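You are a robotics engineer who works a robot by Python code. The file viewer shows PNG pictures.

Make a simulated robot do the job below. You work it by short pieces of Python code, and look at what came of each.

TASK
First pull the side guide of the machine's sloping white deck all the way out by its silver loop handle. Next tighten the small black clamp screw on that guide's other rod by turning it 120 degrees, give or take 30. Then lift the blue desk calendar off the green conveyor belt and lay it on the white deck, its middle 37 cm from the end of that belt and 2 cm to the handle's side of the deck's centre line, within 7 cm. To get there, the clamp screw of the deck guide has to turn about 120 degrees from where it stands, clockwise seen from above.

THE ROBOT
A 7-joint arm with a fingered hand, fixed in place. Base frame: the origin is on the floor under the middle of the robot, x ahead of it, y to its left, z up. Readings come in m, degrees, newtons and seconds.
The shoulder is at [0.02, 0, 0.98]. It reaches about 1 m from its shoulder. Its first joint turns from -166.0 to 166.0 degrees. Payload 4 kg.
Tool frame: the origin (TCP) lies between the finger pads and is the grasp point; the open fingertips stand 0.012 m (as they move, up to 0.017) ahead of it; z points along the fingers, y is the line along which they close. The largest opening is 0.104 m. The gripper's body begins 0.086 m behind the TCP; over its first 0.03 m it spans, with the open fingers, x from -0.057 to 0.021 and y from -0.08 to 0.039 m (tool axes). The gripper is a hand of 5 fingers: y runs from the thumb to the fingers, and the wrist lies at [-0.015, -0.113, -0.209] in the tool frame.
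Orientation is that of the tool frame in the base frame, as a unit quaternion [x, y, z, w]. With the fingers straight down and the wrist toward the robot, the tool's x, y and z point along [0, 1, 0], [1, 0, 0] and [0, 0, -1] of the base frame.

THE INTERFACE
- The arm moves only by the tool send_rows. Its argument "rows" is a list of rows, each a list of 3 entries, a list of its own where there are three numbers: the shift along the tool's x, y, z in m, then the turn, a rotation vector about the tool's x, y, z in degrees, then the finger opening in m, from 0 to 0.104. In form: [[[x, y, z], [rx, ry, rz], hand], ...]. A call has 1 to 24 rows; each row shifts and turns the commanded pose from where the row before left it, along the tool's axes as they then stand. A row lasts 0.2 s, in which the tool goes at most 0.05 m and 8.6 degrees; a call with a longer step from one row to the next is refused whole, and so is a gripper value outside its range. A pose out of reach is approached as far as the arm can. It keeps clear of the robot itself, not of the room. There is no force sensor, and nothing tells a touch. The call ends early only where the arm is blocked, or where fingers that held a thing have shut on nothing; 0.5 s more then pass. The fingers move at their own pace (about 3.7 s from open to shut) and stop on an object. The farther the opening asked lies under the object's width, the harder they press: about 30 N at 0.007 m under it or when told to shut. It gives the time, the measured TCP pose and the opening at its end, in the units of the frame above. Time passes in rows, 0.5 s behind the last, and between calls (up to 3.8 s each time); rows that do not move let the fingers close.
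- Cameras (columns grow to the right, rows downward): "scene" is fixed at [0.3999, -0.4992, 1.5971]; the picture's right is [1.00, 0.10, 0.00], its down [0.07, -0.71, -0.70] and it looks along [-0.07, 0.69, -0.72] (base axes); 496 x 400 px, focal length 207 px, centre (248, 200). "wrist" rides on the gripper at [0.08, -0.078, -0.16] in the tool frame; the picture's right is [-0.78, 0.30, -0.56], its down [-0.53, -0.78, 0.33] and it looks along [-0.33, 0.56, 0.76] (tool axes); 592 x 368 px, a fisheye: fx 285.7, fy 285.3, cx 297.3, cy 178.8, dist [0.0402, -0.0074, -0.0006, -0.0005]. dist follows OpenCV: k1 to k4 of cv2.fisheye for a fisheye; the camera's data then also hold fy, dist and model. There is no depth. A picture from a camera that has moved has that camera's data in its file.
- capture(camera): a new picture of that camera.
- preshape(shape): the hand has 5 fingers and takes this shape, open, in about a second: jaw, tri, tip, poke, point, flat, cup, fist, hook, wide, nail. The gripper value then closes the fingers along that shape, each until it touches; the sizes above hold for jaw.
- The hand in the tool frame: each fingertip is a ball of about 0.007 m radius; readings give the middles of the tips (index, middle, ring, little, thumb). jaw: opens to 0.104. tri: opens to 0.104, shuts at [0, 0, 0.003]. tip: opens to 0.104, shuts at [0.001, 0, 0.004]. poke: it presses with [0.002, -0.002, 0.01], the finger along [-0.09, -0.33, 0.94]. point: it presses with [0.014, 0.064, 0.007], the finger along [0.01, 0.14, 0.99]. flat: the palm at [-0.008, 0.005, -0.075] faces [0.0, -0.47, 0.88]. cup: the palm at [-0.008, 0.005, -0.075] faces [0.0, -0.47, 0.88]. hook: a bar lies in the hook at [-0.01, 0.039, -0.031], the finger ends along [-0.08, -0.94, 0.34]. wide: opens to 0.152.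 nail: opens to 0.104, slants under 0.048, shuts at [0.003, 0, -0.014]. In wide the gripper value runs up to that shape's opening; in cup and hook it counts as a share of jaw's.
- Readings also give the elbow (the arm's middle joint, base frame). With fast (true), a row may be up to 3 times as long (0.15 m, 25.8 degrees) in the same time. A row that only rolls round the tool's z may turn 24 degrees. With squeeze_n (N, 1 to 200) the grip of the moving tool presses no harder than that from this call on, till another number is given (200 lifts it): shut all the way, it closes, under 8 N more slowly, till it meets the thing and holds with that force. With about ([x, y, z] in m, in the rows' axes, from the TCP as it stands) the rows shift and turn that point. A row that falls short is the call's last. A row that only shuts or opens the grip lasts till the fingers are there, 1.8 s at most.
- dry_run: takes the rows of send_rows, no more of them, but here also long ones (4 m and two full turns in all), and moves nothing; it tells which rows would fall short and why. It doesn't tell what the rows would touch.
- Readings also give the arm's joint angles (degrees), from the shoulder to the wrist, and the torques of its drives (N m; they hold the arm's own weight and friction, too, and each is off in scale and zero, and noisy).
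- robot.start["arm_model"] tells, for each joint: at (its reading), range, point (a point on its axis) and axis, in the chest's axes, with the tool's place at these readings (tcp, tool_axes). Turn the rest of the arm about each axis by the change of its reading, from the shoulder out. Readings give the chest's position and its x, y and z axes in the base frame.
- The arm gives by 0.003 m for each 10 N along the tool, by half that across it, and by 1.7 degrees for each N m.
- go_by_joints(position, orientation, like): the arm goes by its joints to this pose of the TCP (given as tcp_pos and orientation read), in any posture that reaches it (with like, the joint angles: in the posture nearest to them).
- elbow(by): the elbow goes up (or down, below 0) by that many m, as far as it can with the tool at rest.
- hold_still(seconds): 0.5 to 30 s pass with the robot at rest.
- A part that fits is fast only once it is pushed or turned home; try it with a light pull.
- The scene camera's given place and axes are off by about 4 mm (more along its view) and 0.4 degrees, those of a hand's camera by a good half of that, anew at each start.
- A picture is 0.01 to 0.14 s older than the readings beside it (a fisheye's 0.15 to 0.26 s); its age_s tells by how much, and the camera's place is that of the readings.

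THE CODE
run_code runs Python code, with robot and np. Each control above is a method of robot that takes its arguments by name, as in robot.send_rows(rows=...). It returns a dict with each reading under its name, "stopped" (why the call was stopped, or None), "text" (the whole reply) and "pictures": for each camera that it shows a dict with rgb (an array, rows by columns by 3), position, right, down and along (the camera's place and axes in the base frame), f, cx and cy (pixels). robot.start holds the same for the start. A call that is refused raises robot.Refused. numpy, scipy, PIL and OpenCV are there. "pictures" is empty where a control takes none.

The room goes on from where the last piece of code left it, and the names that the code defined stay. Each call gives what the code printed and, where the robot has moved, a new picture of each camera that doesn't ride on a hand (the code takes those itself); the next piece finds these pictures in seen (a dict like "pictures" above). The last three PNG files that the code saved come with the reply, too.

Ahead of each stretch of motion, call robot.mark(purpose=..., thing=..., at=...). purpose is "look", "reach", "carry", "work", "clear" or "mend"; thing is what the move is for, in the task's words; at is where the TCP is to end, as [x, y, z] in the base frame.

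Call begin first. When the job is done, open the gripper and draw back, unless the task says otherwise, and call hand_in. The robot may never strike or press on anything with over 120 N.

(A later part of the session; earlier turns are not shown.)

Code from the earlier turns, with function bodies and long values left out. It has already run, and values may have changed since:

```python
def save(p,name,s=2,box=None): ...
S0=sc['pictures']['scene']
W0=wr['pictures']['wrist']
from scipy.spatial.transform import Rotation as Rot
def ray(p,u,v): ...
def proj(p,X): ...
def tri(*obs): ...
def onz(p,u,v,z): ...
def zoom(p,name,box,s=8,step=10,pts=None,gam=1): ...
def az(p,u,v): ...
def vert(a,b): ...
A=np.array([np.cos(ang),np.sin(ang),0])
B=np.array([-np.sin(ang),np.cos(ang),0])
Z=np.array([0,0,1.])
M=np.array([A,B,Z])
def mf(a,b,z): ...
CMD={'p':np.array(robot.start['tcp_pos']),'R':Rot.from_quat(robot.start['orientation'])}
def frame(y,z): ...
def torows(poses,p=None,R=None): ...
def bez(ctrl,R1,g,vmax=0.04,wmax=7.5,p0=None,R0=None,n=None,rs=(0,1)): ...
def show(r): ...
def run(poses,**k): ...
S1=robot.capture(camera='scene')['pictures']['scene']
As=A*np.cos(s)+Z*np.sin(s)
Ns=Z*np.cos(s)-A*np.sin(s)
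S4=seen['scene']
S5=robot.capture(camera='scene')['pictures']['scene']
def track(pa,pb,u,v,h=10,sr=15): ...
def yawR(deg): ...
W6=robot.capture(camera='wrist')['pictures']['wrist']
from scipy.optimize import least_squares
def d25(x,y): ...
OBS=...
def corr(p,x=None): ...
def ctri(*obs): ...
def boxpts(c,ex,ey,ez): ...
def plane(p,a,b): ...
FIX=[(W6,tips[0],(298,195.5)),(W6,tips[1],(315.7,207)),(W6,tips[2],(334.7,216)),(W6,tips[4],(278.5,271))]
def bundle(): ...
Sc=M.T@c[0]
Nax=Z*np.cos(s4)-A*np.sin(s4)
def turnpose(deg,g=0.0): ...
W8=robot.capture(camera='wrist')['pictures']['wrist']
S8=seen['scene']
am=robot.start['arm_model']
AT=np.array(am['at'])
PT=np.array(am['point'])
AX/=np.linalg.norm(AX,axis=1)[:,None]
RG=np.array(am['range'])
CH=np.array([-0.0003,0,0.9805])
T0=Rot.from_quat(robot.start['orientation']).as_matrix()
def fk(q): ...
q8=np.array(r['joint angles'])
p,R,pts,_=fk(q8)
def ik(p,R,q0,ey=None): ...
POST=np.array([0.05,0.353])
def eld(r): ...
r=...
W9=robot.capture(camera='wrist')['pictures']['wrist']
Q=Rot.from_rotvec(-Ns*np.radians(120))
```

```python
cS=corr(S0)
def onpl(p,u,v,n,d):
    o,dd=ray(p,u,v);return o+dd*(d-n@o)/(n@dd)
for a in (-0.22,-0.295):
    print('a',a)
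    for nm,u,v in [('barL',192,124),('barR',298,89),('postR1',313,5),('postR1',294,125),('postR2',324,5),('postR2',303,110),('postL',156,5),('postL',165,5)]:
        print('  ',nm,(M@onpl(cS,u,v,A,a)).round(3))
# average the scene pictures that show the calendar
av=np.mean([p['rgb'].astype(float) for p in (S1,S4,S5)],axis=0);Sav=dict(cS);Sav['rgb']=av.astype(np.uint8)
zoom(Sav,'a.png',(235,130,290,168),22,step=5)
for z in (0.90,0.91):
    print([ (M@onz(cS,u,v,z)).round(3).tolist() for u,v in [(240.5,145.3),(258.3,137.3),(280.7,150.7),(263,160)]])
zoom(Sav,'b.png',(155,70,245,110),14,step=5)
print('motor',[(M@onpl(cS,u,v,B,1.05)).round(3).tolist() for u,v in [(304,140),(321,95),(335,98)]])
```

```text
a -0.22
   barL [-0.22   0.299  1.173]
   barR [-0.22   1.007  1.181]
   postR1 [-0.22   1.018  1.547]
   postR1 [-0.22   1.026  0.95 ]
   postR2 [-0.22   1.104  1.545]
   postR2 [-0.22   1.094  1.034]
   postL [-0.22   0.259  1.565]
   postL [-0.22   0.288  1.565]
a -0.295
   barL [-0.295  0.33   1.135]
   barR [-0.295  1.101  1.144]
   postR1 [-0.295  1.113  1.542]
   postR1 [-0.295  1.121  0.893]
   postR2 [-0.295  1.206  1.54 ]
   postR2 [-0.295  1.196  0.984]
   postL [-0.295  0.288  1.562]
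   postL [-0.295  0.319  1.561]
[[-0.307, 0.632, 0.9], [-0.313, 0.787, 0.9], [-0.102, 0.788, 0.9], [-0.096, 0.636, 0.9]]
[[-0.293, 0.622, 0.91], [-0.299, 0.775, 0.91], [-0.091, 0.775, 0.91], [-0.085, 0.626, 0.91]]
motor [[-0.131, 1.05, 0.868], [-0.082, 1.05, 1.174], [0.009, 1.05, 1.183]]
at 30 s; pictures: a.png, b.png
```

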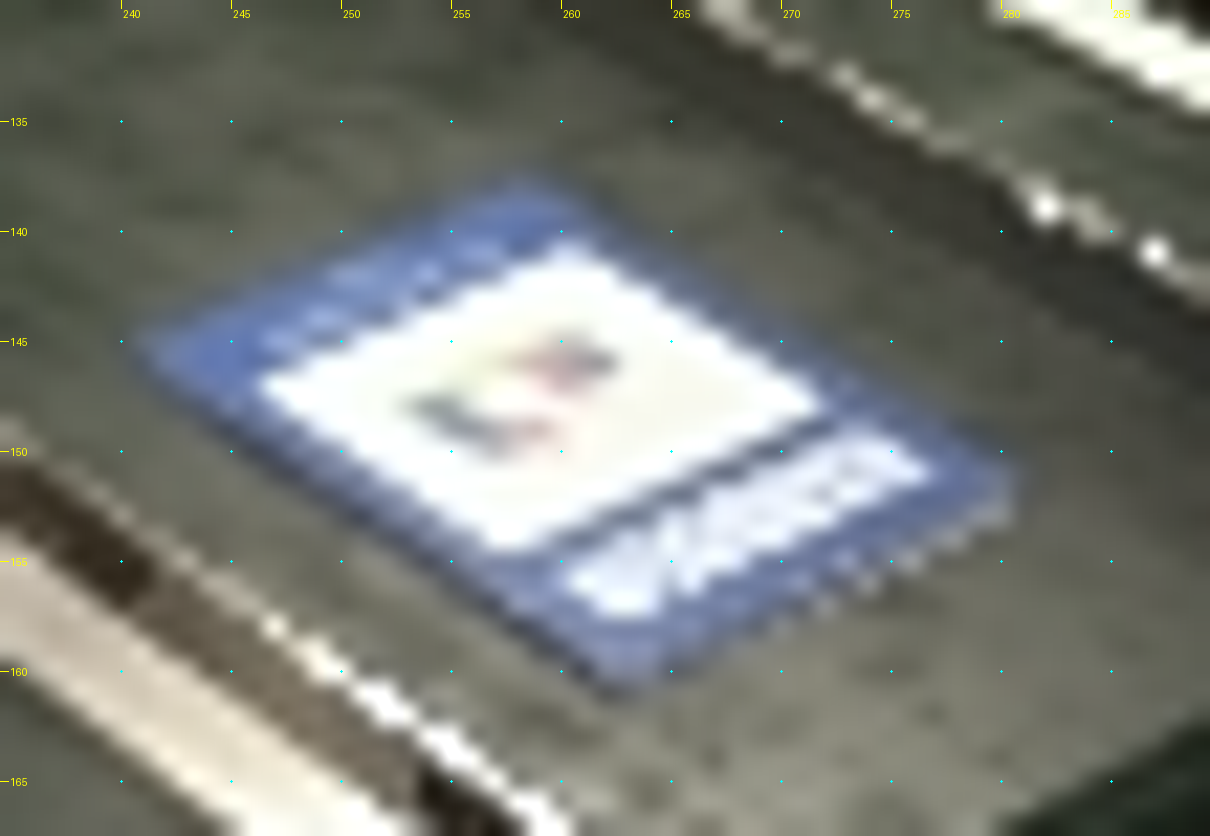

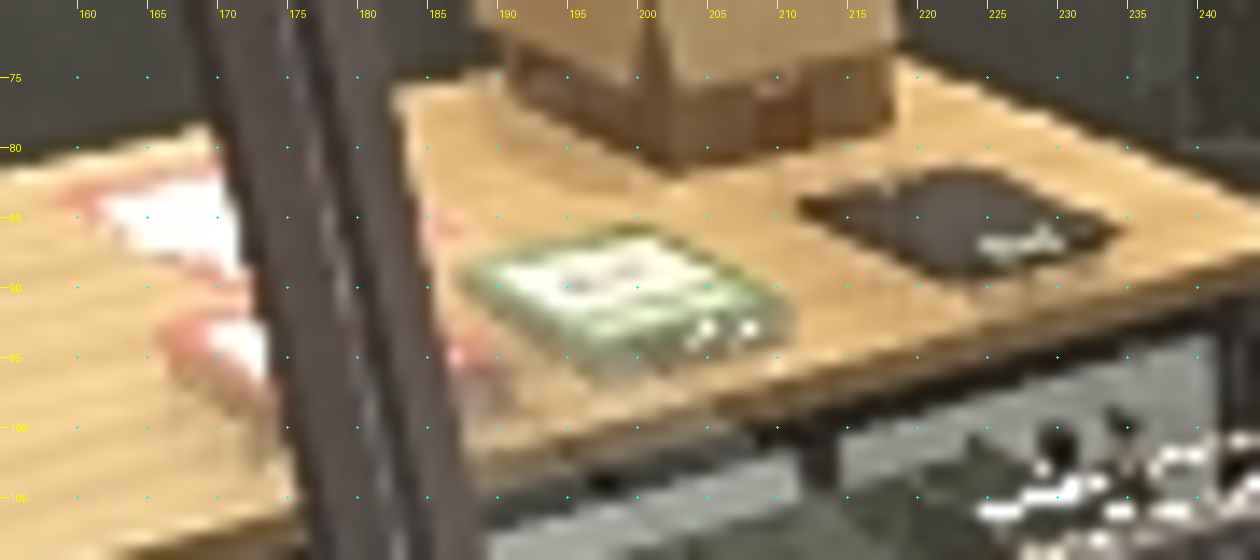

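```python
def clear(q):
    p,R,pts,ax=fk(q);seg=np.concatenate([np.linspace(pts[1],pts[3],12),np.linspace(pts[3],pts[5],12)])
    return np.min(np.linalg.norm(seg[:,:2]-POST,axis=1))
def calR(lean=8,yaw=1.0,pitch=0):
    t=np.radians(yaw);y=B*np.cos(t)-A*np.sin(t);R=frame(y,-Z)
    return Rot.from_rotvec(y*np.radians(lean))*R*Rot.from_rotvec([np.radians(pitch),0,0])
Rc=calR();print(M@Rc.as_matrix())
Hv=mf(-0.13,0.70,1.0);Cg=mf(-0.19,0.70,0.895);Pl=mf(0.42,0.69,0.83)
qn=np.array(r['joint angles'])
for nm,p,R in [('hover',Hv,Rc),('grasp',Cg,Rc),('mid',mf(0.15,0.70,0.97),Rc),('place',Pl,calR(1))]:
    q=np.array([-50,35,10,80,0,30,0.]);print(nm)
    for ey in (0.24,0.2,0.16,0.12,0.08,0.04,0.0,-0.05):
        q,e=ik(p,R,q,ey);print('  ',q.round(0),fk(q)[2][3].round(3),round(e,2),clear(q).round(3))
d=robot.dry_run(rows=torows([turnpose(136),(turnpose(136)[0]+Z*.08,turnpose(136)[1],0.03)]));print({k:v for k,v in d.items() if k!='pictures'})
```

```text
[[-0.99011725 -0.01745241 -0.1391519 ]
 [-0.01728256  0.9998477  -0.00242891]
 [ 0.1391731   0.         -0.99026807]]
hover
   [-79.  40. -43.  70.  42.  45. -12.] [0.066 0.24  1.272] 0.0 0.099
   [-66.  35. -20.  70.  20.  40.  -0.] [0.108 0.2   1.291] 0.0 0.147
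   [-48.  34.   9.  70.  -7.  39.  16.] [0.162 0.16  1.295] 0.0 0.198
   [-29.  40.  43.  70. -39.  44.  34.] [0.232 0.12  1.272] 0.0 0.251
   [-17.  58.  81.  70. -77.  61.  47.] [0.327 0.093 1.184] 0.22 0.298
   [-17.  58.  81.  70. -77.  61.  47.] [0.328 0.092 1.183] 0.86 0.299
   [-16.  58.  81.  70. -77.  60.  47.] [0.328 0.091 1.183] 1.5 0.299
   [-16.  58.  81.  71. -77.  60.  47.] [0.328 0.09  1.183] 2.3 0.299
grasp
   [-69.  42. -15.  74.  15.  27.   7.] [0.11  0.24  1.261] 0.0 0.116
   [-52.  42.  14.  74. -23.  28.  33.] [0.179 0.2   1.262] 0.0 0.18
   [-33.  50.  47.  74. -61.  38.  53.] [0.262 0.16  1.225] 0.0 0.24
   [-22.  70.  82.  74. -94.  60.  60.] [0.349 0.136 1.113] 0.24 0.28
   [-22.  70.  82.  74. -95.  60.  60.] [0.35  0.135 1.112] 0.84 0.28
   [-22.  70.  82.  75. -95.  60.  60.] [0.35  0.134 1.112] 1.43 0.281
   [-22.  70.  82.  75. -95.  59.  60.] [0.351 0.133 1.112] 2.03 0.281
   [-22.  70.  82.  75. -95.  59.  60.] [0.351 0.132 1.112] 2.77 0.281
mid
   [-56.  50. -57.  67.  73.  61. -49.] [0.181 0.24  1.227] 0.0 0.173
   [-49.  44. -41.  67.  60.  54. -45.] [0.191 0.2   1.254] 0.0 0.208
   [-41.  40. -24.  67.  46.  48. -40.] [0.206 0.16  1.271] 0.0 0.248
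   [-31.  38.  -6.  67.  31.  44. -33.] [0.223 0.12  1.278] 0.0 0.289
   [-20.  39.  13.  67.  14.  42. -24.] [0.244 0.08  1.277] 0.0 0.322
   [ -9.  42.  32.  67.  -5.  41. -12.] [0.269 0.04  1.265] 0.0 0.344
   [ -0.  47.  51.  67. -27.  43.  -0.] [0.298 0.    1.239] 0.0 0.353
   [  8.  63.  82.  67. -64.  56.  16.] [ 0.356 -0.05   1.151] 0.0 0.354
place
   [-29.  86. -92.  43. 121.  77. -62.] [0.351 0.184 1.008] 1.22 0.294
   [-29.  86. -92.  43. 122.  77. -62.] [0.352 0.182 1.008] 0.39 0.295
   [-26.  75. -61.  42.  92.  66. -65.] [0.349 0.16  1.082] 0.0 0.305
   [-20.  68. -37.  42.  69.  57. -63.] [0.351 0.12  1.123] 0.0 0.322
   [-13.  65. -17.  42.  49.  51. -59.] [0.354 0.08  1.142] 0.0 0.337
   [ -7.  64.   2.  42.  29.  47. -53.] [0.359 0.04  1.147] 0.0 0.347
   [ -0.  65.  21.  42.   8.  46. -45.] [0.365 0.    1.139] 0.0 0.353
   [  8.  70.  47.  42. -24.  47. -33.] [ 0.374 -0.05   1.109] 0.0 0.354
{'stopped': None, 'text': 'every row is in reach\nfingertips at the last pose, as now bent (base frame): [[0.474, 0.124, 0.959], [0.457, 0.119, 0.959], [0.44, 0.129, 0.961], [0.424, 0.128, 0.973], [0.468, 0.139, 0.96]]', 'every row is in reach': '', 'fingertips at the last pose, as now bent (base frame)': [[0.474, 0.124, 0.959], [0.457, 0.119, 0.959], [0.44, 0.129, 0.961], [0.424, 0.128, 0.973], [0.468, 0.139, 0.96]]}
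at 30 s; pictures: scene
```

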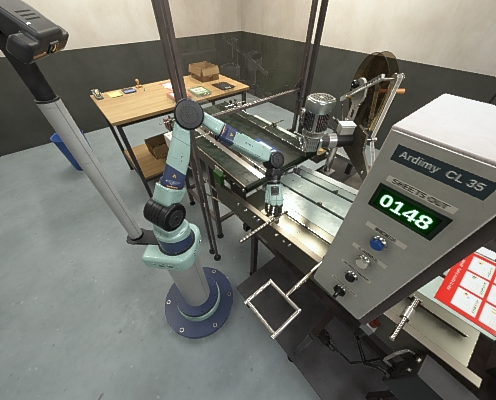

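```python
robot.mark(purpose='work',thing='black clamp screw',at=turnpose(136)[0].tolist())
r=run([turnpose(133),turnpose(136)]);print(r['elbow'])
pe,Re,_=turnpose(136);up=pe+Z*0.10+A*0.01
robot.mark(purpose='clear',thing='black clamp screw',at=up.tolist())
if not r['stopped']:
    r=run([turnpose(136,0.035)]+bez([pe+Nax*0.05,up],Re,0.035,vmax=0.03));print(r['elbow'],r['joint angles'])
W10=robot.capture(camera='wrist')['pictures']['wrist']
q=proj(W10,Sc).astype(int)
zoom(corr(W10),'a.png',(q[0]-40,q[1]-40,q[0]+40,q[1]+40),12,pts=boxpts(Sc,Q.apply(As)*.015,Q.apply(B)*.003,Ns*.006),gam=.7)
qn=np.array(r['joint angles']);qh,e=ik(Hv,Rc,np.array([-29,40,43,70,-39,44,34.]),0.125)
for t in np.linspace(0,1,11):
    qq=qn+(qh-qn)*t;p,R,pts,_=fk(qq);print((M@p).round(3),'cam',(M@(p+R.apply([.08,-.078,-.16]))).round(3),clear(qq).round(3),(M@R.apply([0,0,1])).round(2))
```

```text
t 31.4 stop None abz [0.2381 0.4258 0.8819] err [ 0.003   0.002  -0.0009] rerr [-0.2 -0.3  0.2] gap 0.0021 tq [-3.02, -17.62, -1.63, -3.86, 0.66, 2.61, -0.18]
[0.1265, 0.2086, 1.2781]
t 34.1 stop None abz [0.2437 0.4239 0.9824] err [-0.0015  0.0001 -0.0004] rerr [-0.3  0.3 -0.1] gap 0.0364 tq [0.25, -15.1, -3.41, -7.15, -1.0, 0.42, -0.03]
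[0.0987, 0.1704, 1.3122] [-64.9, 30.0, -48.5, 90.0, -16.7, 81.6, 114.4]
[0.244 0.424 0.982] cam [0.234 0.537 1.141] 0.188 [ 0.07 -0.01 -1.  ]
[0.219 0.464 0.962] cam [0.193 0.579 1.117] 0.192 [ 0.   -0.04 -1.  ]
[0.189 0.501 0.943] cam [0.146 0.613 1.097] 0.198 [-0.05 -0.08 -1.  ]
[0.155 0.535 0.927] cam [0.095 0.638 1.082] 0.204 [-0.09 -0.13 -0.99]
[0.116 0.567 0.916] cam [0.042 0.655 1.074] 0.211 [-0.12 -0.17 -0.98]
[0.075 0.595 0.911] cam [-0.009  0.664  1.073] 0.218 [-0.13 -0.19 -0.97]
[0.032 0.621 0.912] cam [-0.057  0.666  1.08 ] 0.224 [-0.13 -0.2  -0.97]
[-0.011  0.645  0.921] cam [-0.1    0.661  1.094] 0.23 [-0.13 -0.19 -0.97]
[-0.054  0.665  0.938] cam [-0.137  0.651  1.114] 0.235 [-0.12 -0.15 -0.98]
[-0.094  0.684  0.964] cam [-0.165  0.637  1.14 ] 0.24 [-0.13 -0.09 -0.99]
[-0.13  0.7   1.  ] cam [-0.186  0.621  1.17 ] 0.244 [-0.14 -0.   -0.99]
at 34 s; pictures: scene, a.png
```

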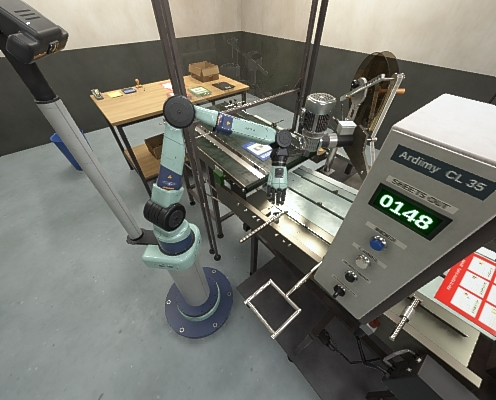

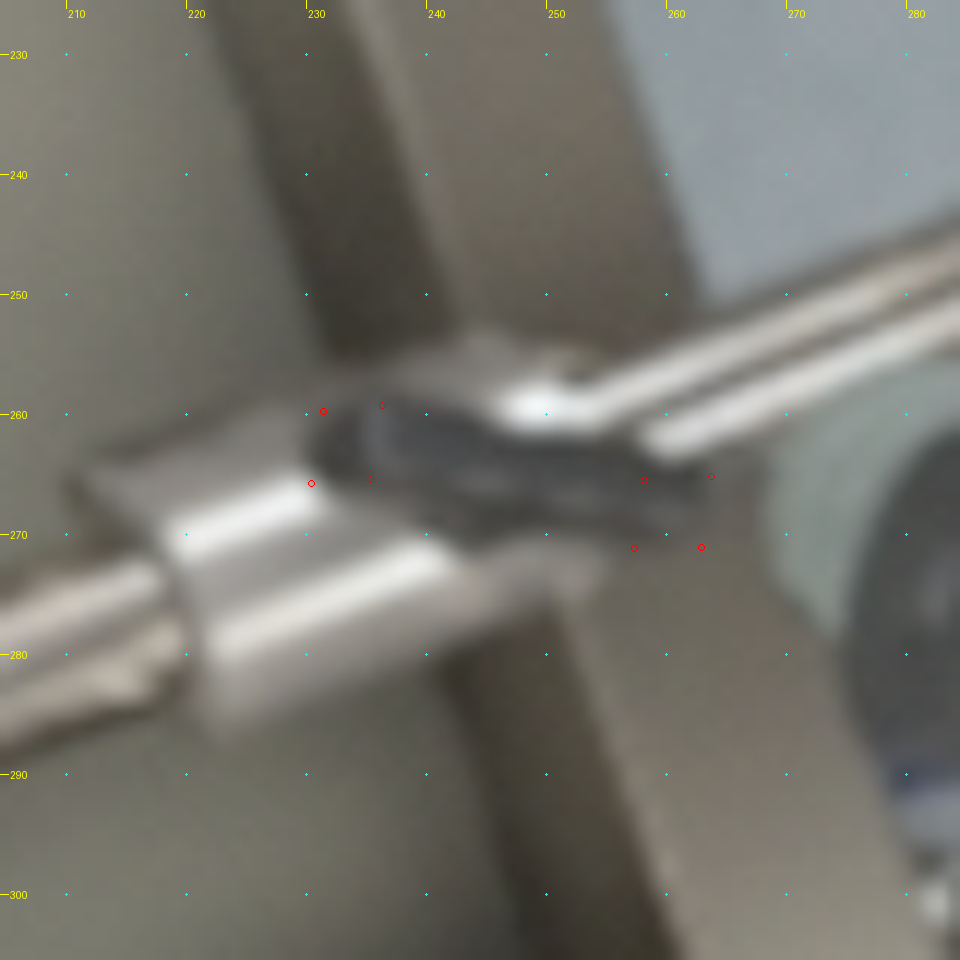

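```python
HB=np.array([[x,y,z] for x in(-.058,.024) for y in(-.092,.094) for z in (0.0,)])
CC=np.array([mf(*c) for c in [[-0.293,0.622,0.91],[-0.299,0.775,0.91],[-0.091,0.775,0.91],[-0.085,0.626,0.91]]])
def camat(p,R):
    q=dict(W0);R0=Rot.from_quat(robot.start['orientation']);D=R*R0.inv()
    q['position']=p+D.apply(W0['position']-np.array(robot.start['tcp_pos']))
    for k in('right','down','along'):q[k]=D.apply(W0[k])
    return q
for tgt in [(-0.03,0.69,1.08),(-0.06,0.69,1.10),(-0.02,0.69,1.05)]:
    Hv=mf(*tgt);qh,e=ik(Hv,Rc,np.array([-25,30,40,70,-35,50,25.]));print(tgt,qh.round(0),fk(qh)[2][3].round(3),proj(camat(Hv,Rc),CC).round(0).tolist())
    for t in np.linspace(0,1,9):
        qq=qn+(qh-qn)*t;p,R,pts,_=fk(qq);h=(p+R.apply(HB))@M.T;print('  ',(M@p).round(3),'hand min',h.min(0).round(3),clear(qq).round(3))
```

```text
(-0.03, 0.69, 1.08) [-18.  35.  46.  65. -27.  51.  17.] [0.227 0.068 1.292] [[20.0, 202.0], [91.0, 109.0], [218.0, 185.0], [166.0, 294.0]]
   [0.244 0.424 0.982] hand min [0.138 0.316 0.974] 0.188
   [0.214 0.47  0.959] hand min [0.106 0.375 0.956] 0.199
   [0.179 0.512 0.942] hand min [0.079 0.438 0.928] 0.214
   [0.139 0.55  0.934] hand min [0.046 0.482 0.91 ] 0.23
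   [0.099 0.584 0.937] hand min [0.008 0.495 0.907] 0.246
   [0.059 0.616 0.952] hand min [-0.02   0.514  0.922] 0.26
   [0.023 0.644 0.981] hand min [-0.04   0.538  0.952] 0.274
   [-0.007  0.669  1.024] hand min [-0.05   0.567  1.001] 0.287
   [-0.03  0.69  1.08] hand min [-0.055  0.598  1.072] 0.299
(-0.06, 0.69, 1.1) [-22.  35.  45.  62. -28.  54.  20.] [0.219 0.082 1.294] [[42.0, 220.0], [108.0, 127.0], [234.0, 202.0], [189.0, 306.0]]
   [0.244 0.424 0.982] hand min [0.138 0.316 0.974] 0.188
   [0.211 0.473 0.962] hand min [0.103 0.378 0.96 ] 0.198
   [0.172 0.517 0.949] hand min [0.073 0.443 0.935] 0.211
   [0.129 0.556 0.944] hand min [0.036 0.488 0.921] 0.224
   [0.084 0.591 0.95 ] hand min [-0.006  0.502  0.921] 0.237
   [0.041 0.622 0.968] hand min [-0.039  0.52   0.939] 0.248
   [0.001 0.649 0.999] hand min [-0.063  0.543  0.971] 0.259
   [-0.034  0.672  1.043] hand min [-0.077  0.57   1.021] 0.269
   [-0.06  0.69  1.1 ] hand min [-0.085  0.598  1.092] 0.279
(-0.02, 0.69, 1.05) [-16.  36.  46.  69. -27.  47.  17.] [0.233 0.063 1.289] [[4.0, 187.0], [82.0, 91.0], [216.0, 172.0], [158.0, 288.0]]
   [0.244 0.424 0.982] hand min [0.138 0.316 0.974] 0.188
   [0.216 0.468 0.956] hand min [0.108 0.373 0.953] 0.2
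   [0.183 0.508 0.935] hand min [0.084 0.434 0.921] 0.215
   [0.146 0.545 0.923] hand min [0.053 0.477 0.899] 0.232
   [0.108 0.579 0.922] hand min [0.017 0.49  0.891] 0.249
   [0.069 0.61  0.933] hand min [-0.011  0.509  0.901] 0.266
   [0.034 0.64  0.957] hand min [-0.029  0.534  0.928] 0.281
   [0.003 0.667 0.996] hand min [-0.039  0.565  0.973] 0.295
   [-0.02  0.69  1.05] hand min [-0.045  0.598  1.042] 0.308
at 34 s; pictures: none, as the robot has not moved
```

```python
HJ=np.array([[x,y,z] for x in(-.058,.024) for y in(-.04,.05) for z in (0.012,)])
for tgt in [(0.10,0.60,1.08),(0.08,0.62,1.08)]:
    Mid=mf(*tgt);qm,e=ik(Mid,Rc,np.array([-5,25,40,80,-25,45,10.]));print(tgt,qm.round(0),fk(qm)[2][3].round(3))
    for t in np.linspace(0,1,11):
        qq=qn+(qm-qn)*t;p,R,pts,_=fk(qq);h=(p+R.apply(HJ))@M.T;print('  ',(M@p).round(3),'hand min',h.min(0).round(3),clear(qq).round(3))
```

```text
(0.1, 0.6, 1.08) [ 8. 25. 53. 81. -9. 47. -4.] [ 0.176 -0.023  1.326]
   [0.244 0.424 0.982] hand min [0.175 0.347 0.965] 0.188
   [0.229 0.445 0.956] hand min [0.163 0.369 0.94 ] 0.207
   [0.211 0.466 0.937] hand min [0.154 0.393 0.914] 0.229
   [0.192 0.485 0.927] hand min [0.147 0.42  0.897] 0.252
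   [0.174 0.504 0.926] hand min [0.128 0.44  0.892] 0.275
   [0.156 0.522 0.933] hand min [0.109 0.453 0.898] 0.296
   [0.14  0.54  0.948] hand min [0.093 0.469 0.913] 0.315
   [0.127 0.557 0.97 ] hand min [0.083 0.489 0.933] 0.331
   [0.116 0.573 1.   ] hand min [0.077 0.512 0.964] 0.344
   [0.107 0.588 1.037] hand min [0.075 0.536 1.006] 0.353
   [0.1  0.6  1.08] hand min [0.074 0.56  1.06 ] 0.354
(0.08, 0.62, 1.08) [  3.  27.  51.  78. -12.  48.   0.] [ 0.189 -0.008  1.32 ]
   [0.244 0.424 0.982] hand min [0.175 0.347 0.965] 0.188
   [0.227 0.448 0.957] hand min [0.162 0.372 0.942] 0.205
   [0.209 0.471 0.94 ] hand min [0.151 0.399 0.917] 0.225
   [0.188 0.493 0.929] hand min [0.143 0.429 0.901] 0.245
   [0.168 0.514 0.927] hand min [0.122 0.45  0.895] 0.267
   [0.148 0.534 0.933] hand min [0.1   0.465 0.899] 0.286
   [0.13  0.554 0.947] hand min [0.082 0.483 0.915] 0.304
   [0.113 0.573 0.969] hand min [0.07  0.505 0.933] 0.32
   [0.1   0.591 0.999] hand min [0.061 0.529 0.964] 0.333
   [0.089 0.607 1.036] hand min [0.057 0.555 1.006] 0.343
   [0.08 0.62 1.08] hand min [0.054 0.58  1.06 ] 0.35
at 34 s; pictures: none, as the robot has not moved
```

```python
Hv=mf(-0.07,0.69,1.07)
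robot.mark(purpose='reach',thing='blue desk calendar',at=Cg.tolist())
r=run(bez([mf(0.225,0.45,1.065)],turnpose(118)[1],0.07,vmax=0.03));print(r['elbow'])
qn=np.array(r['joint angles']);qh,e=ik(Hv,Rc,np.array([-25,30,38,70,-32,50,25.]))
lo=[];cl=[]
for t in np.linspace(0,1,21):
    qq=qn+(qh-qn)*t;p,R,pts,_=fk(qq);lo.append((p+R.apply(HB))[:,2].min());cl.append(clear(qq))
print(min(lo),min(cl),qh.round(0))
if min(lo)>0.955 and min(cl)>0.15:
    r=robot.preshape(shape='wide');print(r['text'])
    r=robot.go_by_joints(position=Hv.tolist(),orientation=Rc.as_quat().tolist(),like=qh.tolist());CMD['p'],CMD['R']=Hv,Rc;show(r);print(r['joint angles'],r['elbow'])
    W11=robot.capture(camera='wrist')['pictures']['wrist'];r11=r
    zoom(corr(W11),'a.png',(0,0,592,368),2.5,step=50,pts=CC)
```

```text
t 35.6 stop None abz [0.225  0.4515 1.0652] err [-0.      0.0015  0.0002] rerr [-0.2 -0.1 -0.3] gap 0.0674 tq [-0.25, -13.29, -2.15, -7.97, -1.07, 0.26, -0.06]
[0.0723, 0.1367, 1.3332]
0.9757906286763716 0.2091737448036822 [-24.  34.  42.  66. -27.  50.  21.]
t: 36.5
tcp_pos: [0.4797, 0.1559, 1.065]
orientation: [0.988, 0.146, 0.021, 0.034]
finger_gap: 0.1505
shape: wide
fingertips: [[0.0058, 0.0815, -0.0138], [-0.0107, 0.0797, -0.0107], [-0.0278, 0.0811, -0.015], [-0.0451, 0.0741, -0.0327], [-0.0009, -0.0831, -0.0139]]
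joint angles: [-68.8, 22.6, -46.8, 84.5, -24.9, 84.0, 101.1]
joint torques: [0.03, -13.13, -2.37, -7.71, -1.07, 0.19, 0.0]
elbow: [0.0723, 0.1367, 1.3332]
chest position: [-0.0007, 0.0001, 0.9805]
chest axes: [[1.0, 0.0, 0.0], [0.0, 1.0, 0.0], [0.0, 0.0, 1.0]]
t 39.7 stop None abz [-0.0683  0.6905  1.0702] err [0.0017 0.0005 0.0002] rerr [-0.1 -0.2 -0. ] gap 0.1518 tq [0.19, -19.76, 3.3, -8.37, -0.05, -0.96, 0.03]
[-24.6, 34.1, 41.0, 66.0, -26.2, 49.8, 20.4] [0.2123, 0.0873, 1.2956]
at 40 s; pictures: scene, a.png
```

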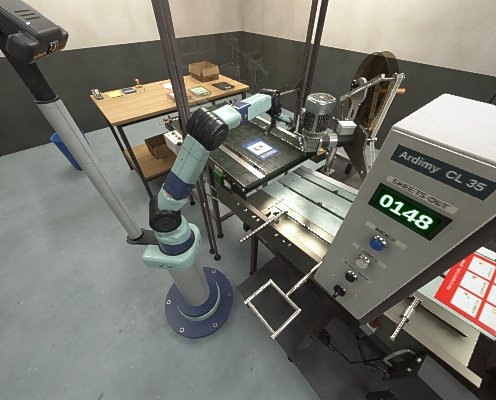

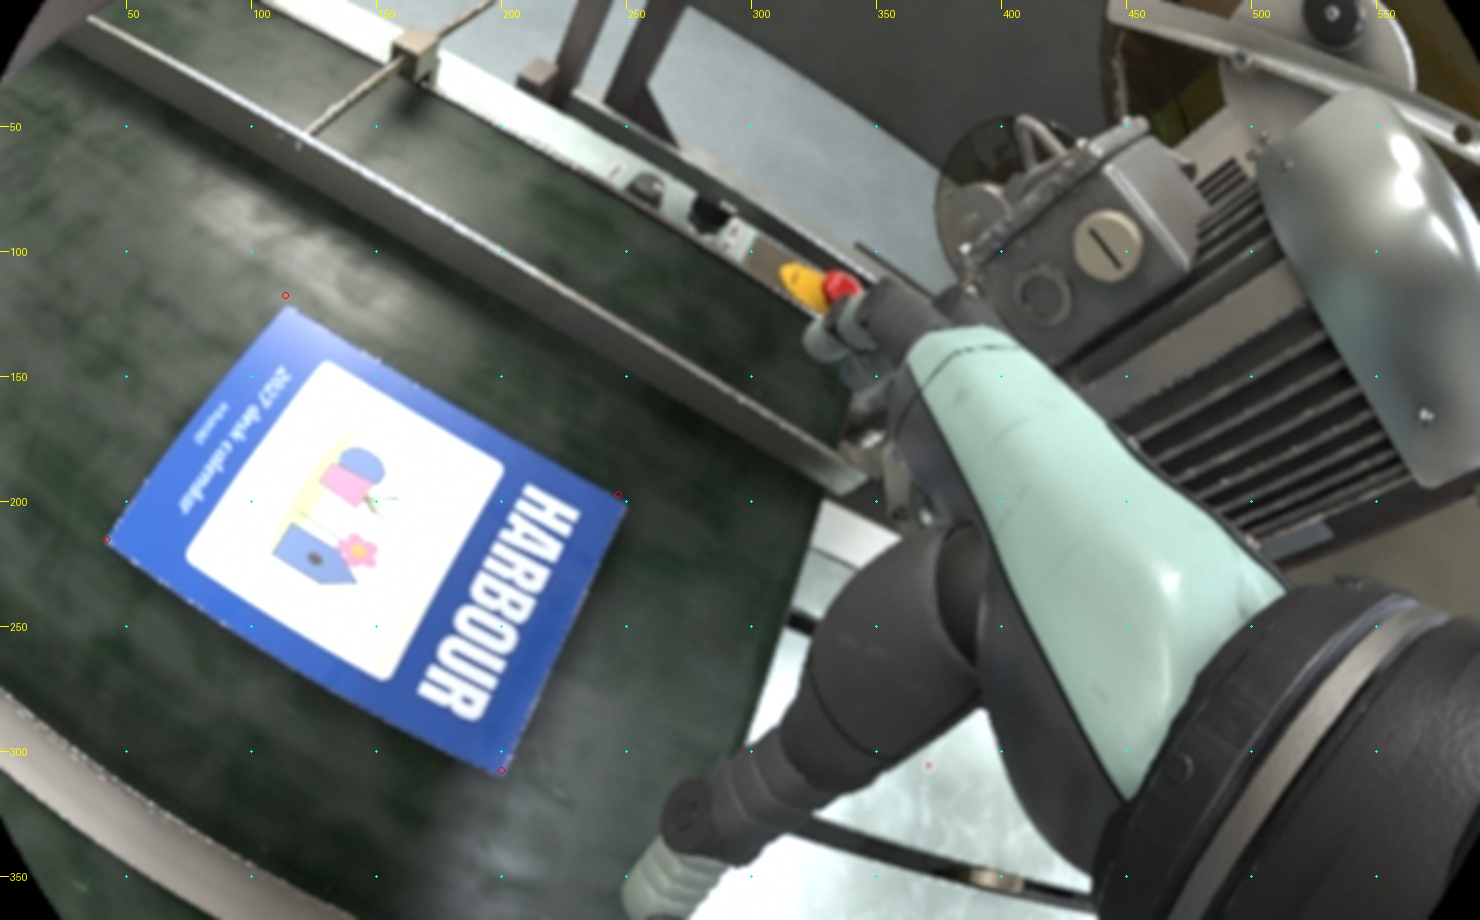

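```python
def avg(cam,n=6):
    ps=[robot.capture(camera=cam)['pictures'][cam] for _ in range(n)];q=dict(ps[-1]);q['rgb']=np.mean([p['rgb'] for p in ps],axis=0).round().astype(np.uint8);return q
zoom(W11,'a.png',(30,110,150,250),8)
zoom(W11,'b.png',(140,170,270,320),8)
OBS['dot2'].append((W11,*d25(928,765)));OBS['dot2'].append((W8,*d25(35,86)))
for nm,s_,w_ in [('w1',(246.2,147),d25(184,557)),('w2',(260.2,140.5),d25(326,359)),('w3',(272.3,147.8),d25(506,466)),('w4',(257.7,154.8),d25(388,684)),('house',(253.7,148.2),d25(305,552)),('c1',(240.5,145.3),d25(107,540)),('c2',(258.3,137.5),d25(289,305)),('c3',(280.7,150.7),d25(627,505)),('c4',(263,160),d25(501,771))]:
    print(nm,ctri((S0,*s_),(W11,*w_)))
```

```text
w1 (array([-0.2553,  0.6369,  0.9102]), [0.0004, 0.0004])
w2 (array([-0.2563,  0.7549,  0.9128]), [0.0008, 0.0008])
w3 (array([-0.1481,  0.7585,  0.909 ]), [0.0007, 0.0007])
w4 (array([-0.146 ,  0.6374,  0.9091]), [0.0005, 0.0005])
house (array([-0.2107,  0.6661,  0.9116]), [0.0039, 0.0039])
c1 (array([-0.2931,  0.6217,  0.91  ]), [0.0003, 0.0003])
c2 (array([-0.2918,  0.7689,  0.9139]), [0.0006, 0.0006])
c3 (array([-0.0856,  0.7695,  0.9151]), [0.0002, 0.0002])
c4 (array([-0.085 ,  0.6257,  0.9102]), [0.0002, 0.0002])
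at 40 s; pictures: a.png, b.png
```

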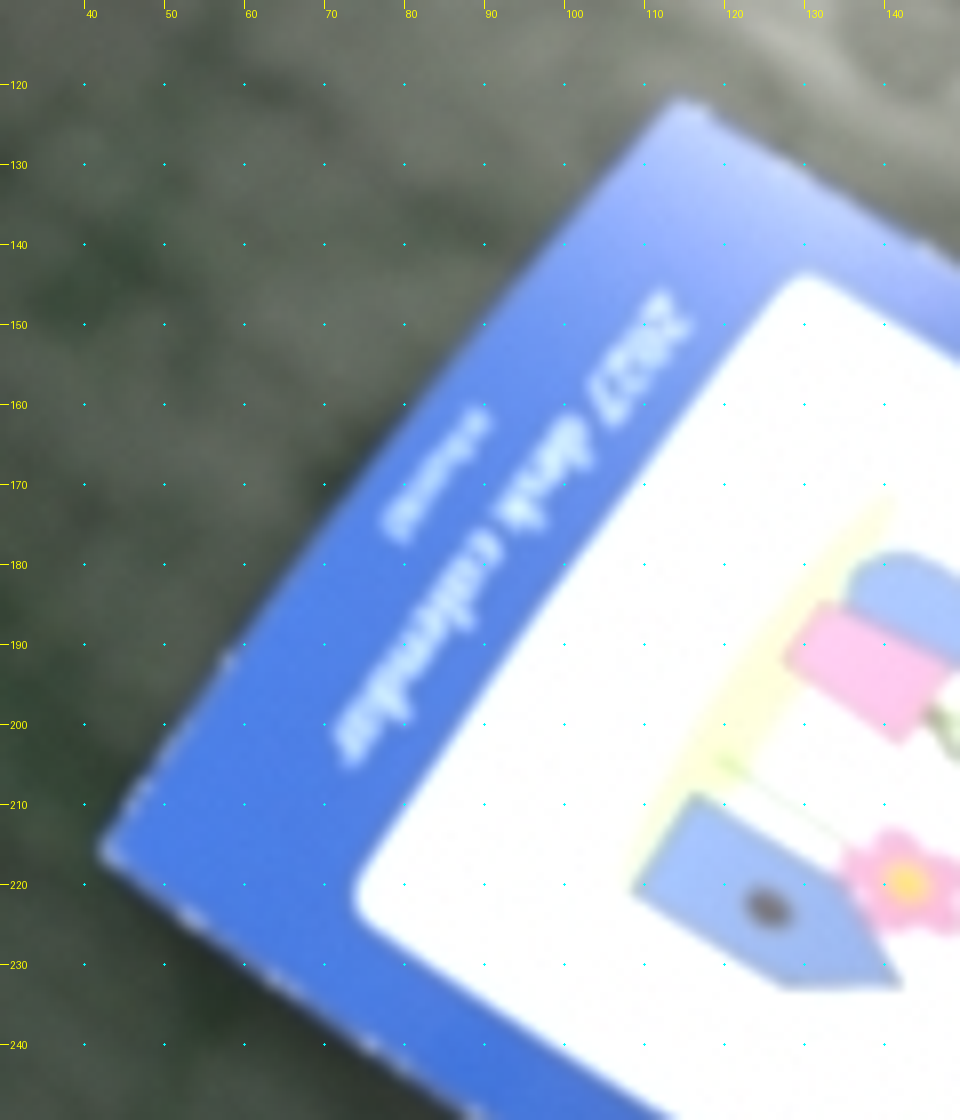

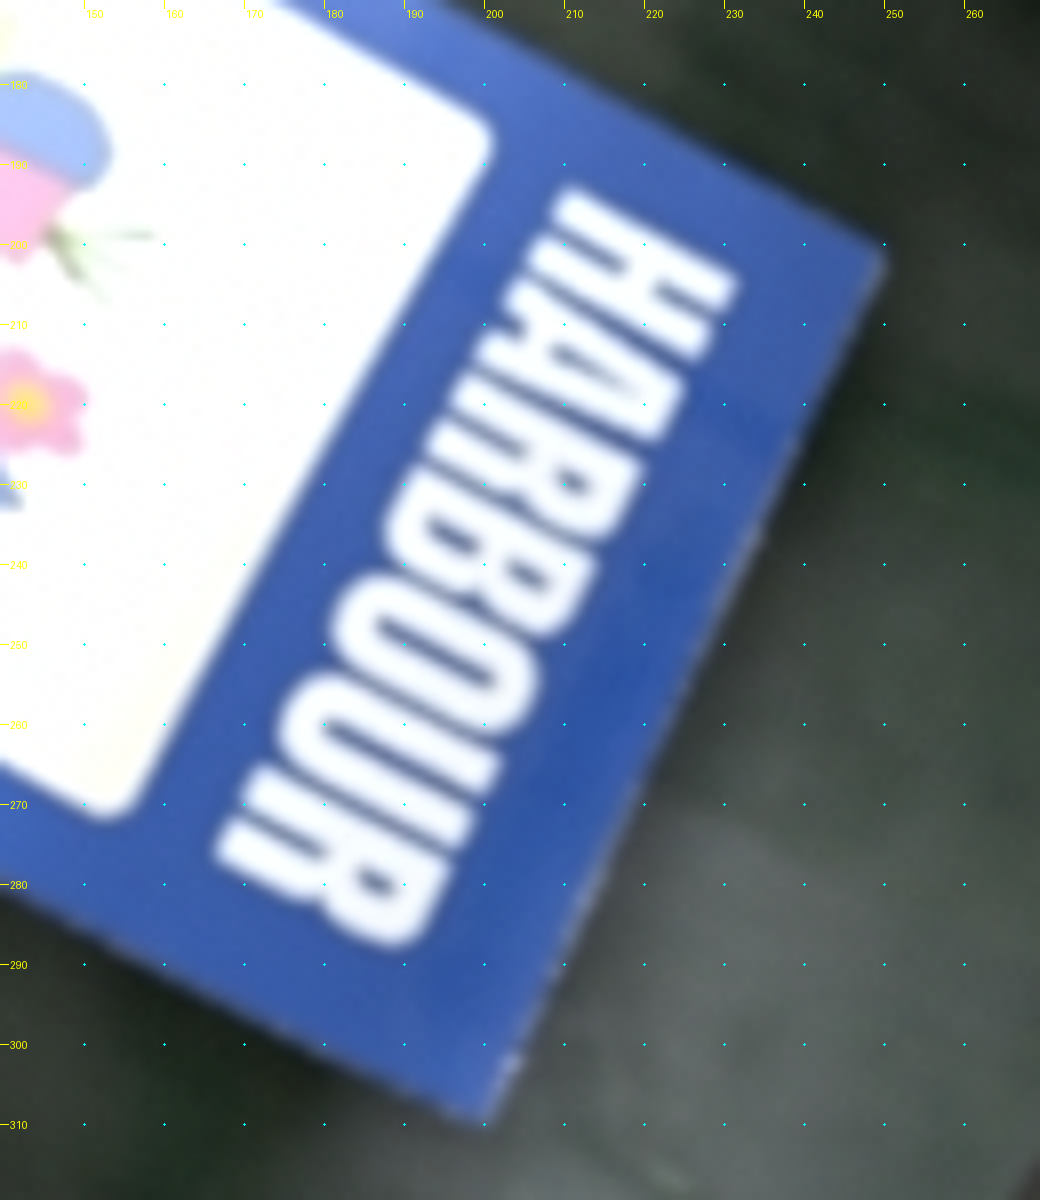

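```python
print(r11['fingertips'])
c11=corr(W11)
def vert2(a,b):
    v=vert((corr(a[0]),*a[1:]),(corr(b[0]),*b[1:]));return (M@np.r_[v[0],0]).round(3)
print('posts',vert2((S0,303,70),(W11,*d25(583,40))),vert2((S0,312,60),(W11,*d25(645,40))))
# guard bar: edge seen top left in W11 with the scene line
n1,d1=plane(S0,(192,124),(298,89))
for u,v in [d25(60,8),d25(10,62)]: print('bar',(M@onpl(c11,u,v,n1,d1)).round(3))
# belt height: foot of far rail / belt end
for z in (0.895,0.90,0.905):
    print(z,'rail foot',[(M@onz(c11,*d25(*q),z)).round(3).tolist() for q in [(420,250),(700,415),(840,493)]])
for p,a_,b_ in [(W11,d25(820,505),d25(748,740)),(W0,(35,90),(39,204)),(W6,d25(280,162),d25(420,45))]:
    n,d=plane(p,a_,b_);print('belt end tangent',(M@n).round(4),round(d,4))
CC=np.array([onz(c11,u,v,0.910) for u,v in [(41.3,216),(114.3,120.7),(250.7,201.7),(200,310.7)]]);print((CC@M.T).round(4),np.linalg.norm(CC-np.roll(CC,1,0),axis=1))
zoom(W6,'a.png',(0,0,200,150),7,gam=.7)
```

```text
[[0.0059, 0.0813, -0.0158], [-0.0112, 0.0828, -0.0123], [-0.0281, 0.0832, -0.0168], [-0.0461, 0.0775, -0.0379], [-0.0001, -0.0837, -0.0152]]
posts [-0.296  1.121  0.   ] [-0.25  1.13  0.  ]
bar [-0.247  0.67   1.163]
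bar [-0.228  0.65   1.173]
0.895 rail foot [[-0.263, 0.854, 0.895], [-0.068, 0.856, 0.895], [0.035, 0.859, 0.895]]
0.9 rail foot [[-0.261, 0.851, 0.9], [-0.069, 0.852, 0.9], [0.033, 0.856, 0.9]]
0.905 rail foot [[-0.259, 0.847, 0.905], [-0.069, 0.848, 0.905], [0.03, 0.852, 0.905]]
belt end tangent [-0.911  -0.0192 -0.412 ] -0.4071
belt end tangent [-0.9777 -0.0109  0.2098] 0.1463
belt end tangent [ 0.8907  0.0254 -0.4538] -0.3502
[[-0.2936  0.6207  0.91  ]
 [-0.2951  0.7717  0.91  ]
 [-0.0843  0.7722  0.91  ]
 [-0.0837  0.6228  0.91  ]] [0.20990499 0.15100121 0.21078236 0.14942826]
at 40 s; pictures: a.png
```

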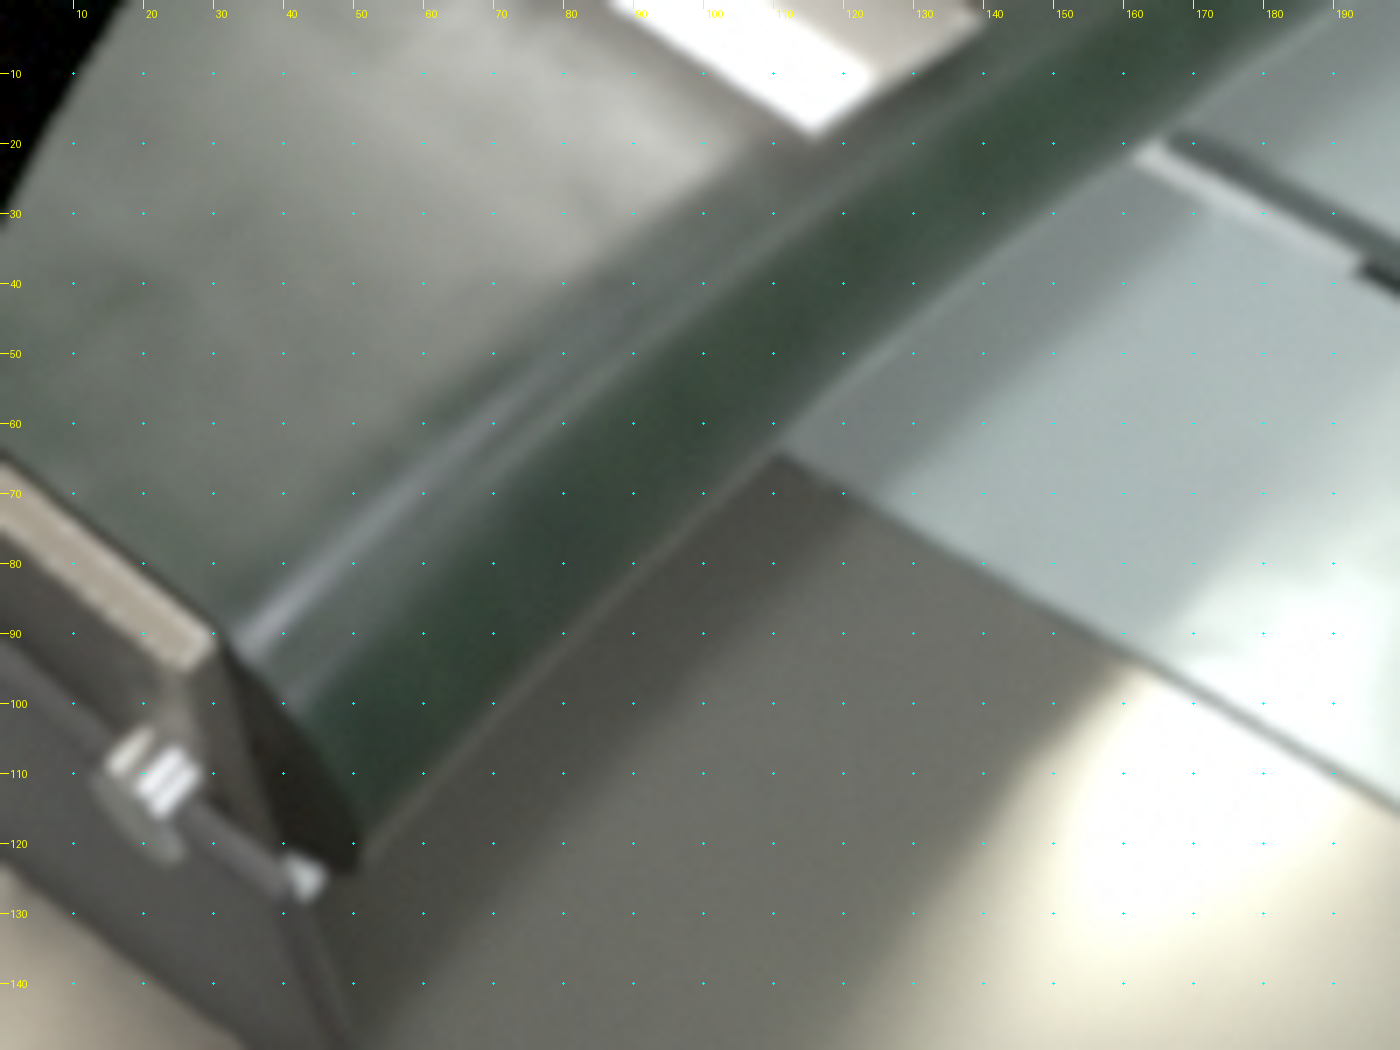

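```python
Rg=calR(3,0.4,-0.9);H2=mf(-0.193,0.6975,0.925)
robot.mark(purpose='reach',thing='blue desk calendar',at=mf(-0.193,0.6975,0.892).tolist())
poses=bez([mf(-0.12,0.695,0.975),mf(-0.18,0.6975,0.945),H2],Rg,0.152,vmax=0.03)
print([ (M@(p+R.apply([.08,-.078,-.16]))).round(3).tolist() for p,R,_ in poses])
r=run(poses);r12=r;print(r['elbow'],r['joint angles'],r['fingertips'])
W12=robot.capture(camera='wrist')['pictures']['wrist']
def tipsof(r): return np.array(r['tcp_pos'])+Rot.from_quat(r['orientation']).apply(r['fingertips'])
print((tipsof(r)@M.T).round(4))
zoom(corr(W12),'a.png',(0,0,592,368),2.5,step=50,pts=np.r_[CC,tipsof(r)])
```

```text
[[-0.131, 0.611, 1.231], [-0.143, 0.612, 1.212], [-0.16, 0.613, 1.188], [-0.177, 0.614, 1.168], [-0.193, 0.615, 1.151], [-0.209, 0.616, 1.136], [-0.223, 0.616, 1.123], [-0.236, 0.616, 1.112], [-0.248, 0.617, 1.103], [-0.257, 0.617, 1.095], [-0.262, 0.617, 1.09], [-0.264, 0.616, 1.088]]
t 42.7 stop None abz [-0.1923  0.6974  0.9253] err [ 0.0007 -0.0001  0.0003] rerr [-0.   0.2  0.2] gap 0.1518 tq [-0.03, -22.6, 2.46, -8.06, -0.35, -0.67, -0.04]
[0.1915, 0.1857, 1.2609] [-47.2, 41.8, 25.0, 72.1, -41.7, 36.6, 43.9] [[0.0059, 0.0813, -0.0158], [-0.0112, 0.0828, -0.0123], [-0.0281, 0.0832, -0.0168], [-0.0461, 0.0775, -0.0379], [-0.0001, -0.0837, -0.0152]]
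[[-0.1981  0.7784  0.9427]
 [-0.1813  0.7801  0.9382]
 [-0.1641  0.7806  0.9418]
 [-0.1449  0.7748  0.9618]
 [-0.1906  0.6135  0.9392]]
at 43 s; pictures: scene, a.png
```

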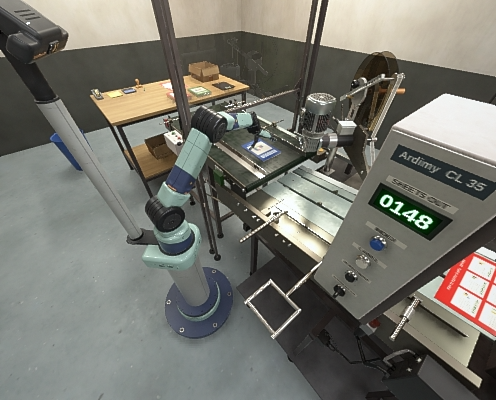

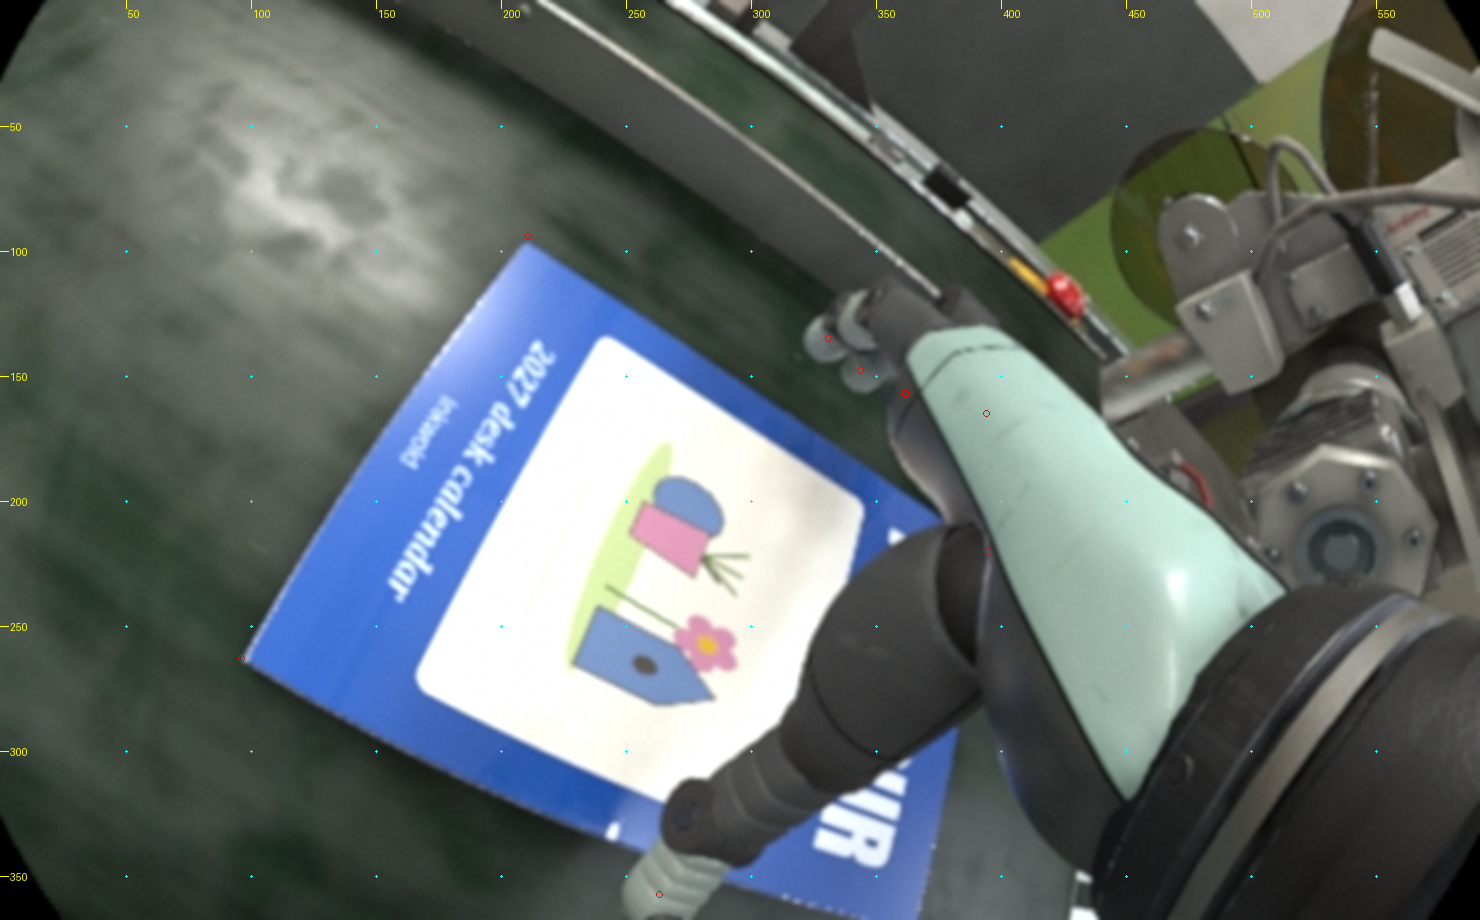

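```python
from scipy.ndimage import map_coordinates
def blob(p,u,v,f,h=7):
    u0,v0=int(round(u)),int(round(v));a=p['rgb'][v0-h:v0+h+1,u0-h:u0+h+1].astype(float);w=f(a);w=np.clip(w-(w.max()+np.median(w))/2,0,None)
    yy,xx=np.mgrid[-h:h+1,-h:h+1];return (u0+(w*xx).sum()/w.sum(),v0+(w*yy).sum()/w.sum())
fd=lambda a:-a[...,2]
OBS['bh']=[(W11,*blob(W11,125.6,223,fd,6)),(W12,*blob(W12,*d25(645,665),fd,9))]
OBS['fl']=[(W11,*blob(W11,143,220,fd,5)),(W12,*blob(W12,*d25(707,645),fd,8))]
OBS['w1']=[(S0,246.6,147),(W11,74,222),(W12,*d25(417,683))]
OBS['w2']=[(S0,260.2,140.8),(W11,130.3,143.6),(W12,*d25(606,337))]
OBS['w3']=[(S0,271.9,147.8),(W11,201,186.8),(W12,*d25(863,505))]
t12=tipsof(r12);FIX+= [(W12,t12[0],d25(826,339)),(W12,t12[1],d25(862,372))]
CAL,PX=bundle()
for n in('bh','fl','w1','w2','w3','dot2','rail'):print(n,(M@PX[n]).round(4),[float(np.linalg.norm(proj(corr(p),PX[n])-[u,v]).round(1)) for p,u,v in OBS[n]])
zt=(PX['bh'][2]+PX['fl'][2])/2
def prof(p,a,bs,z):
    uv=proj(corr(p),np.array([mf(a,b,z) for b in bs]));im=p['rgb'].astype(float);return map_coordinates(im[...,2]-im[...,0],[uv[:,1],uv[:,0]],order=1)
def edge(p,a,b0,z):
    bs=np.linspace(b0-.006,b0+.006,121);f=np.mean([prof(p,a+d,bs,z) for d in np.linspace(-.008,.008,9)],0);m=(f[:15].mean()+f[-15:].mean())/2;return bs[np.argmin(abs(f-m))]
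for p in (W11,W12):
    for a in (-0.27,-0.23,-0.20,-0.16):
        e0,e1=edge(p,a,0.622,zt),edge(p,a,0.772,zt);print(a,round(e0,4),round(e1,4),round(e1-e0,4),round((e0+e1)/2,4))
zoom(corr(W12),'a.png',(200,290,320,368),10,pts=t12);zoom(corr(W12),'b.png',(290,100,390,190),10,pts=t12)
```

```text
rms 0.3315706130497281 [-0.0013  0.0008 -0.0035  0.0029 -0.0016 -0.0031 -0.0001  0.0008 -0.0057  0.0051 -0.0013 -0.004 ]
bh [-0.2025  0.6691  0.909 ] [0.1, 0.0]
fl [-0.1873  0.6828  0.9092] [0.1, 0.0]
w1 [-0.2544  0.6371  0.9106] [0.3, 0.4, 0.2]
w2 [-0.2558  0.7562  0.9088] [0.4, 0.6, 0.4]
w3 [-0.1487  0.7565  0.9089] [0.1, 0.2, 0.1]
dot2 [0.2112 0.7456 0.8127] [0.6, 0.4, 1.2, 0.6, 0.4]
rail [0.0199 0.5098 0.904 ] [0.6, 0.5, 0.2]
-0.27 0.6216 0.7719 0.1503 0.6968
-0.23 0.6219 0.7721 0.1502 0.697
-0.2 0.622 0.7724 0.1504 0.6972
-0.16 0.6224 0.7728 0.1504 0.6976
-0.27 0.6214 0.771 0.1496 0.6962
-0.23 0.6219 0.7713 0.1494 0.6966
-0.2 0.6223 0.7717 0.1494 0.697
-0.16 0.6219 0.772 0.1501 0.697
at 43 s; pictures: a.png, b.png
```

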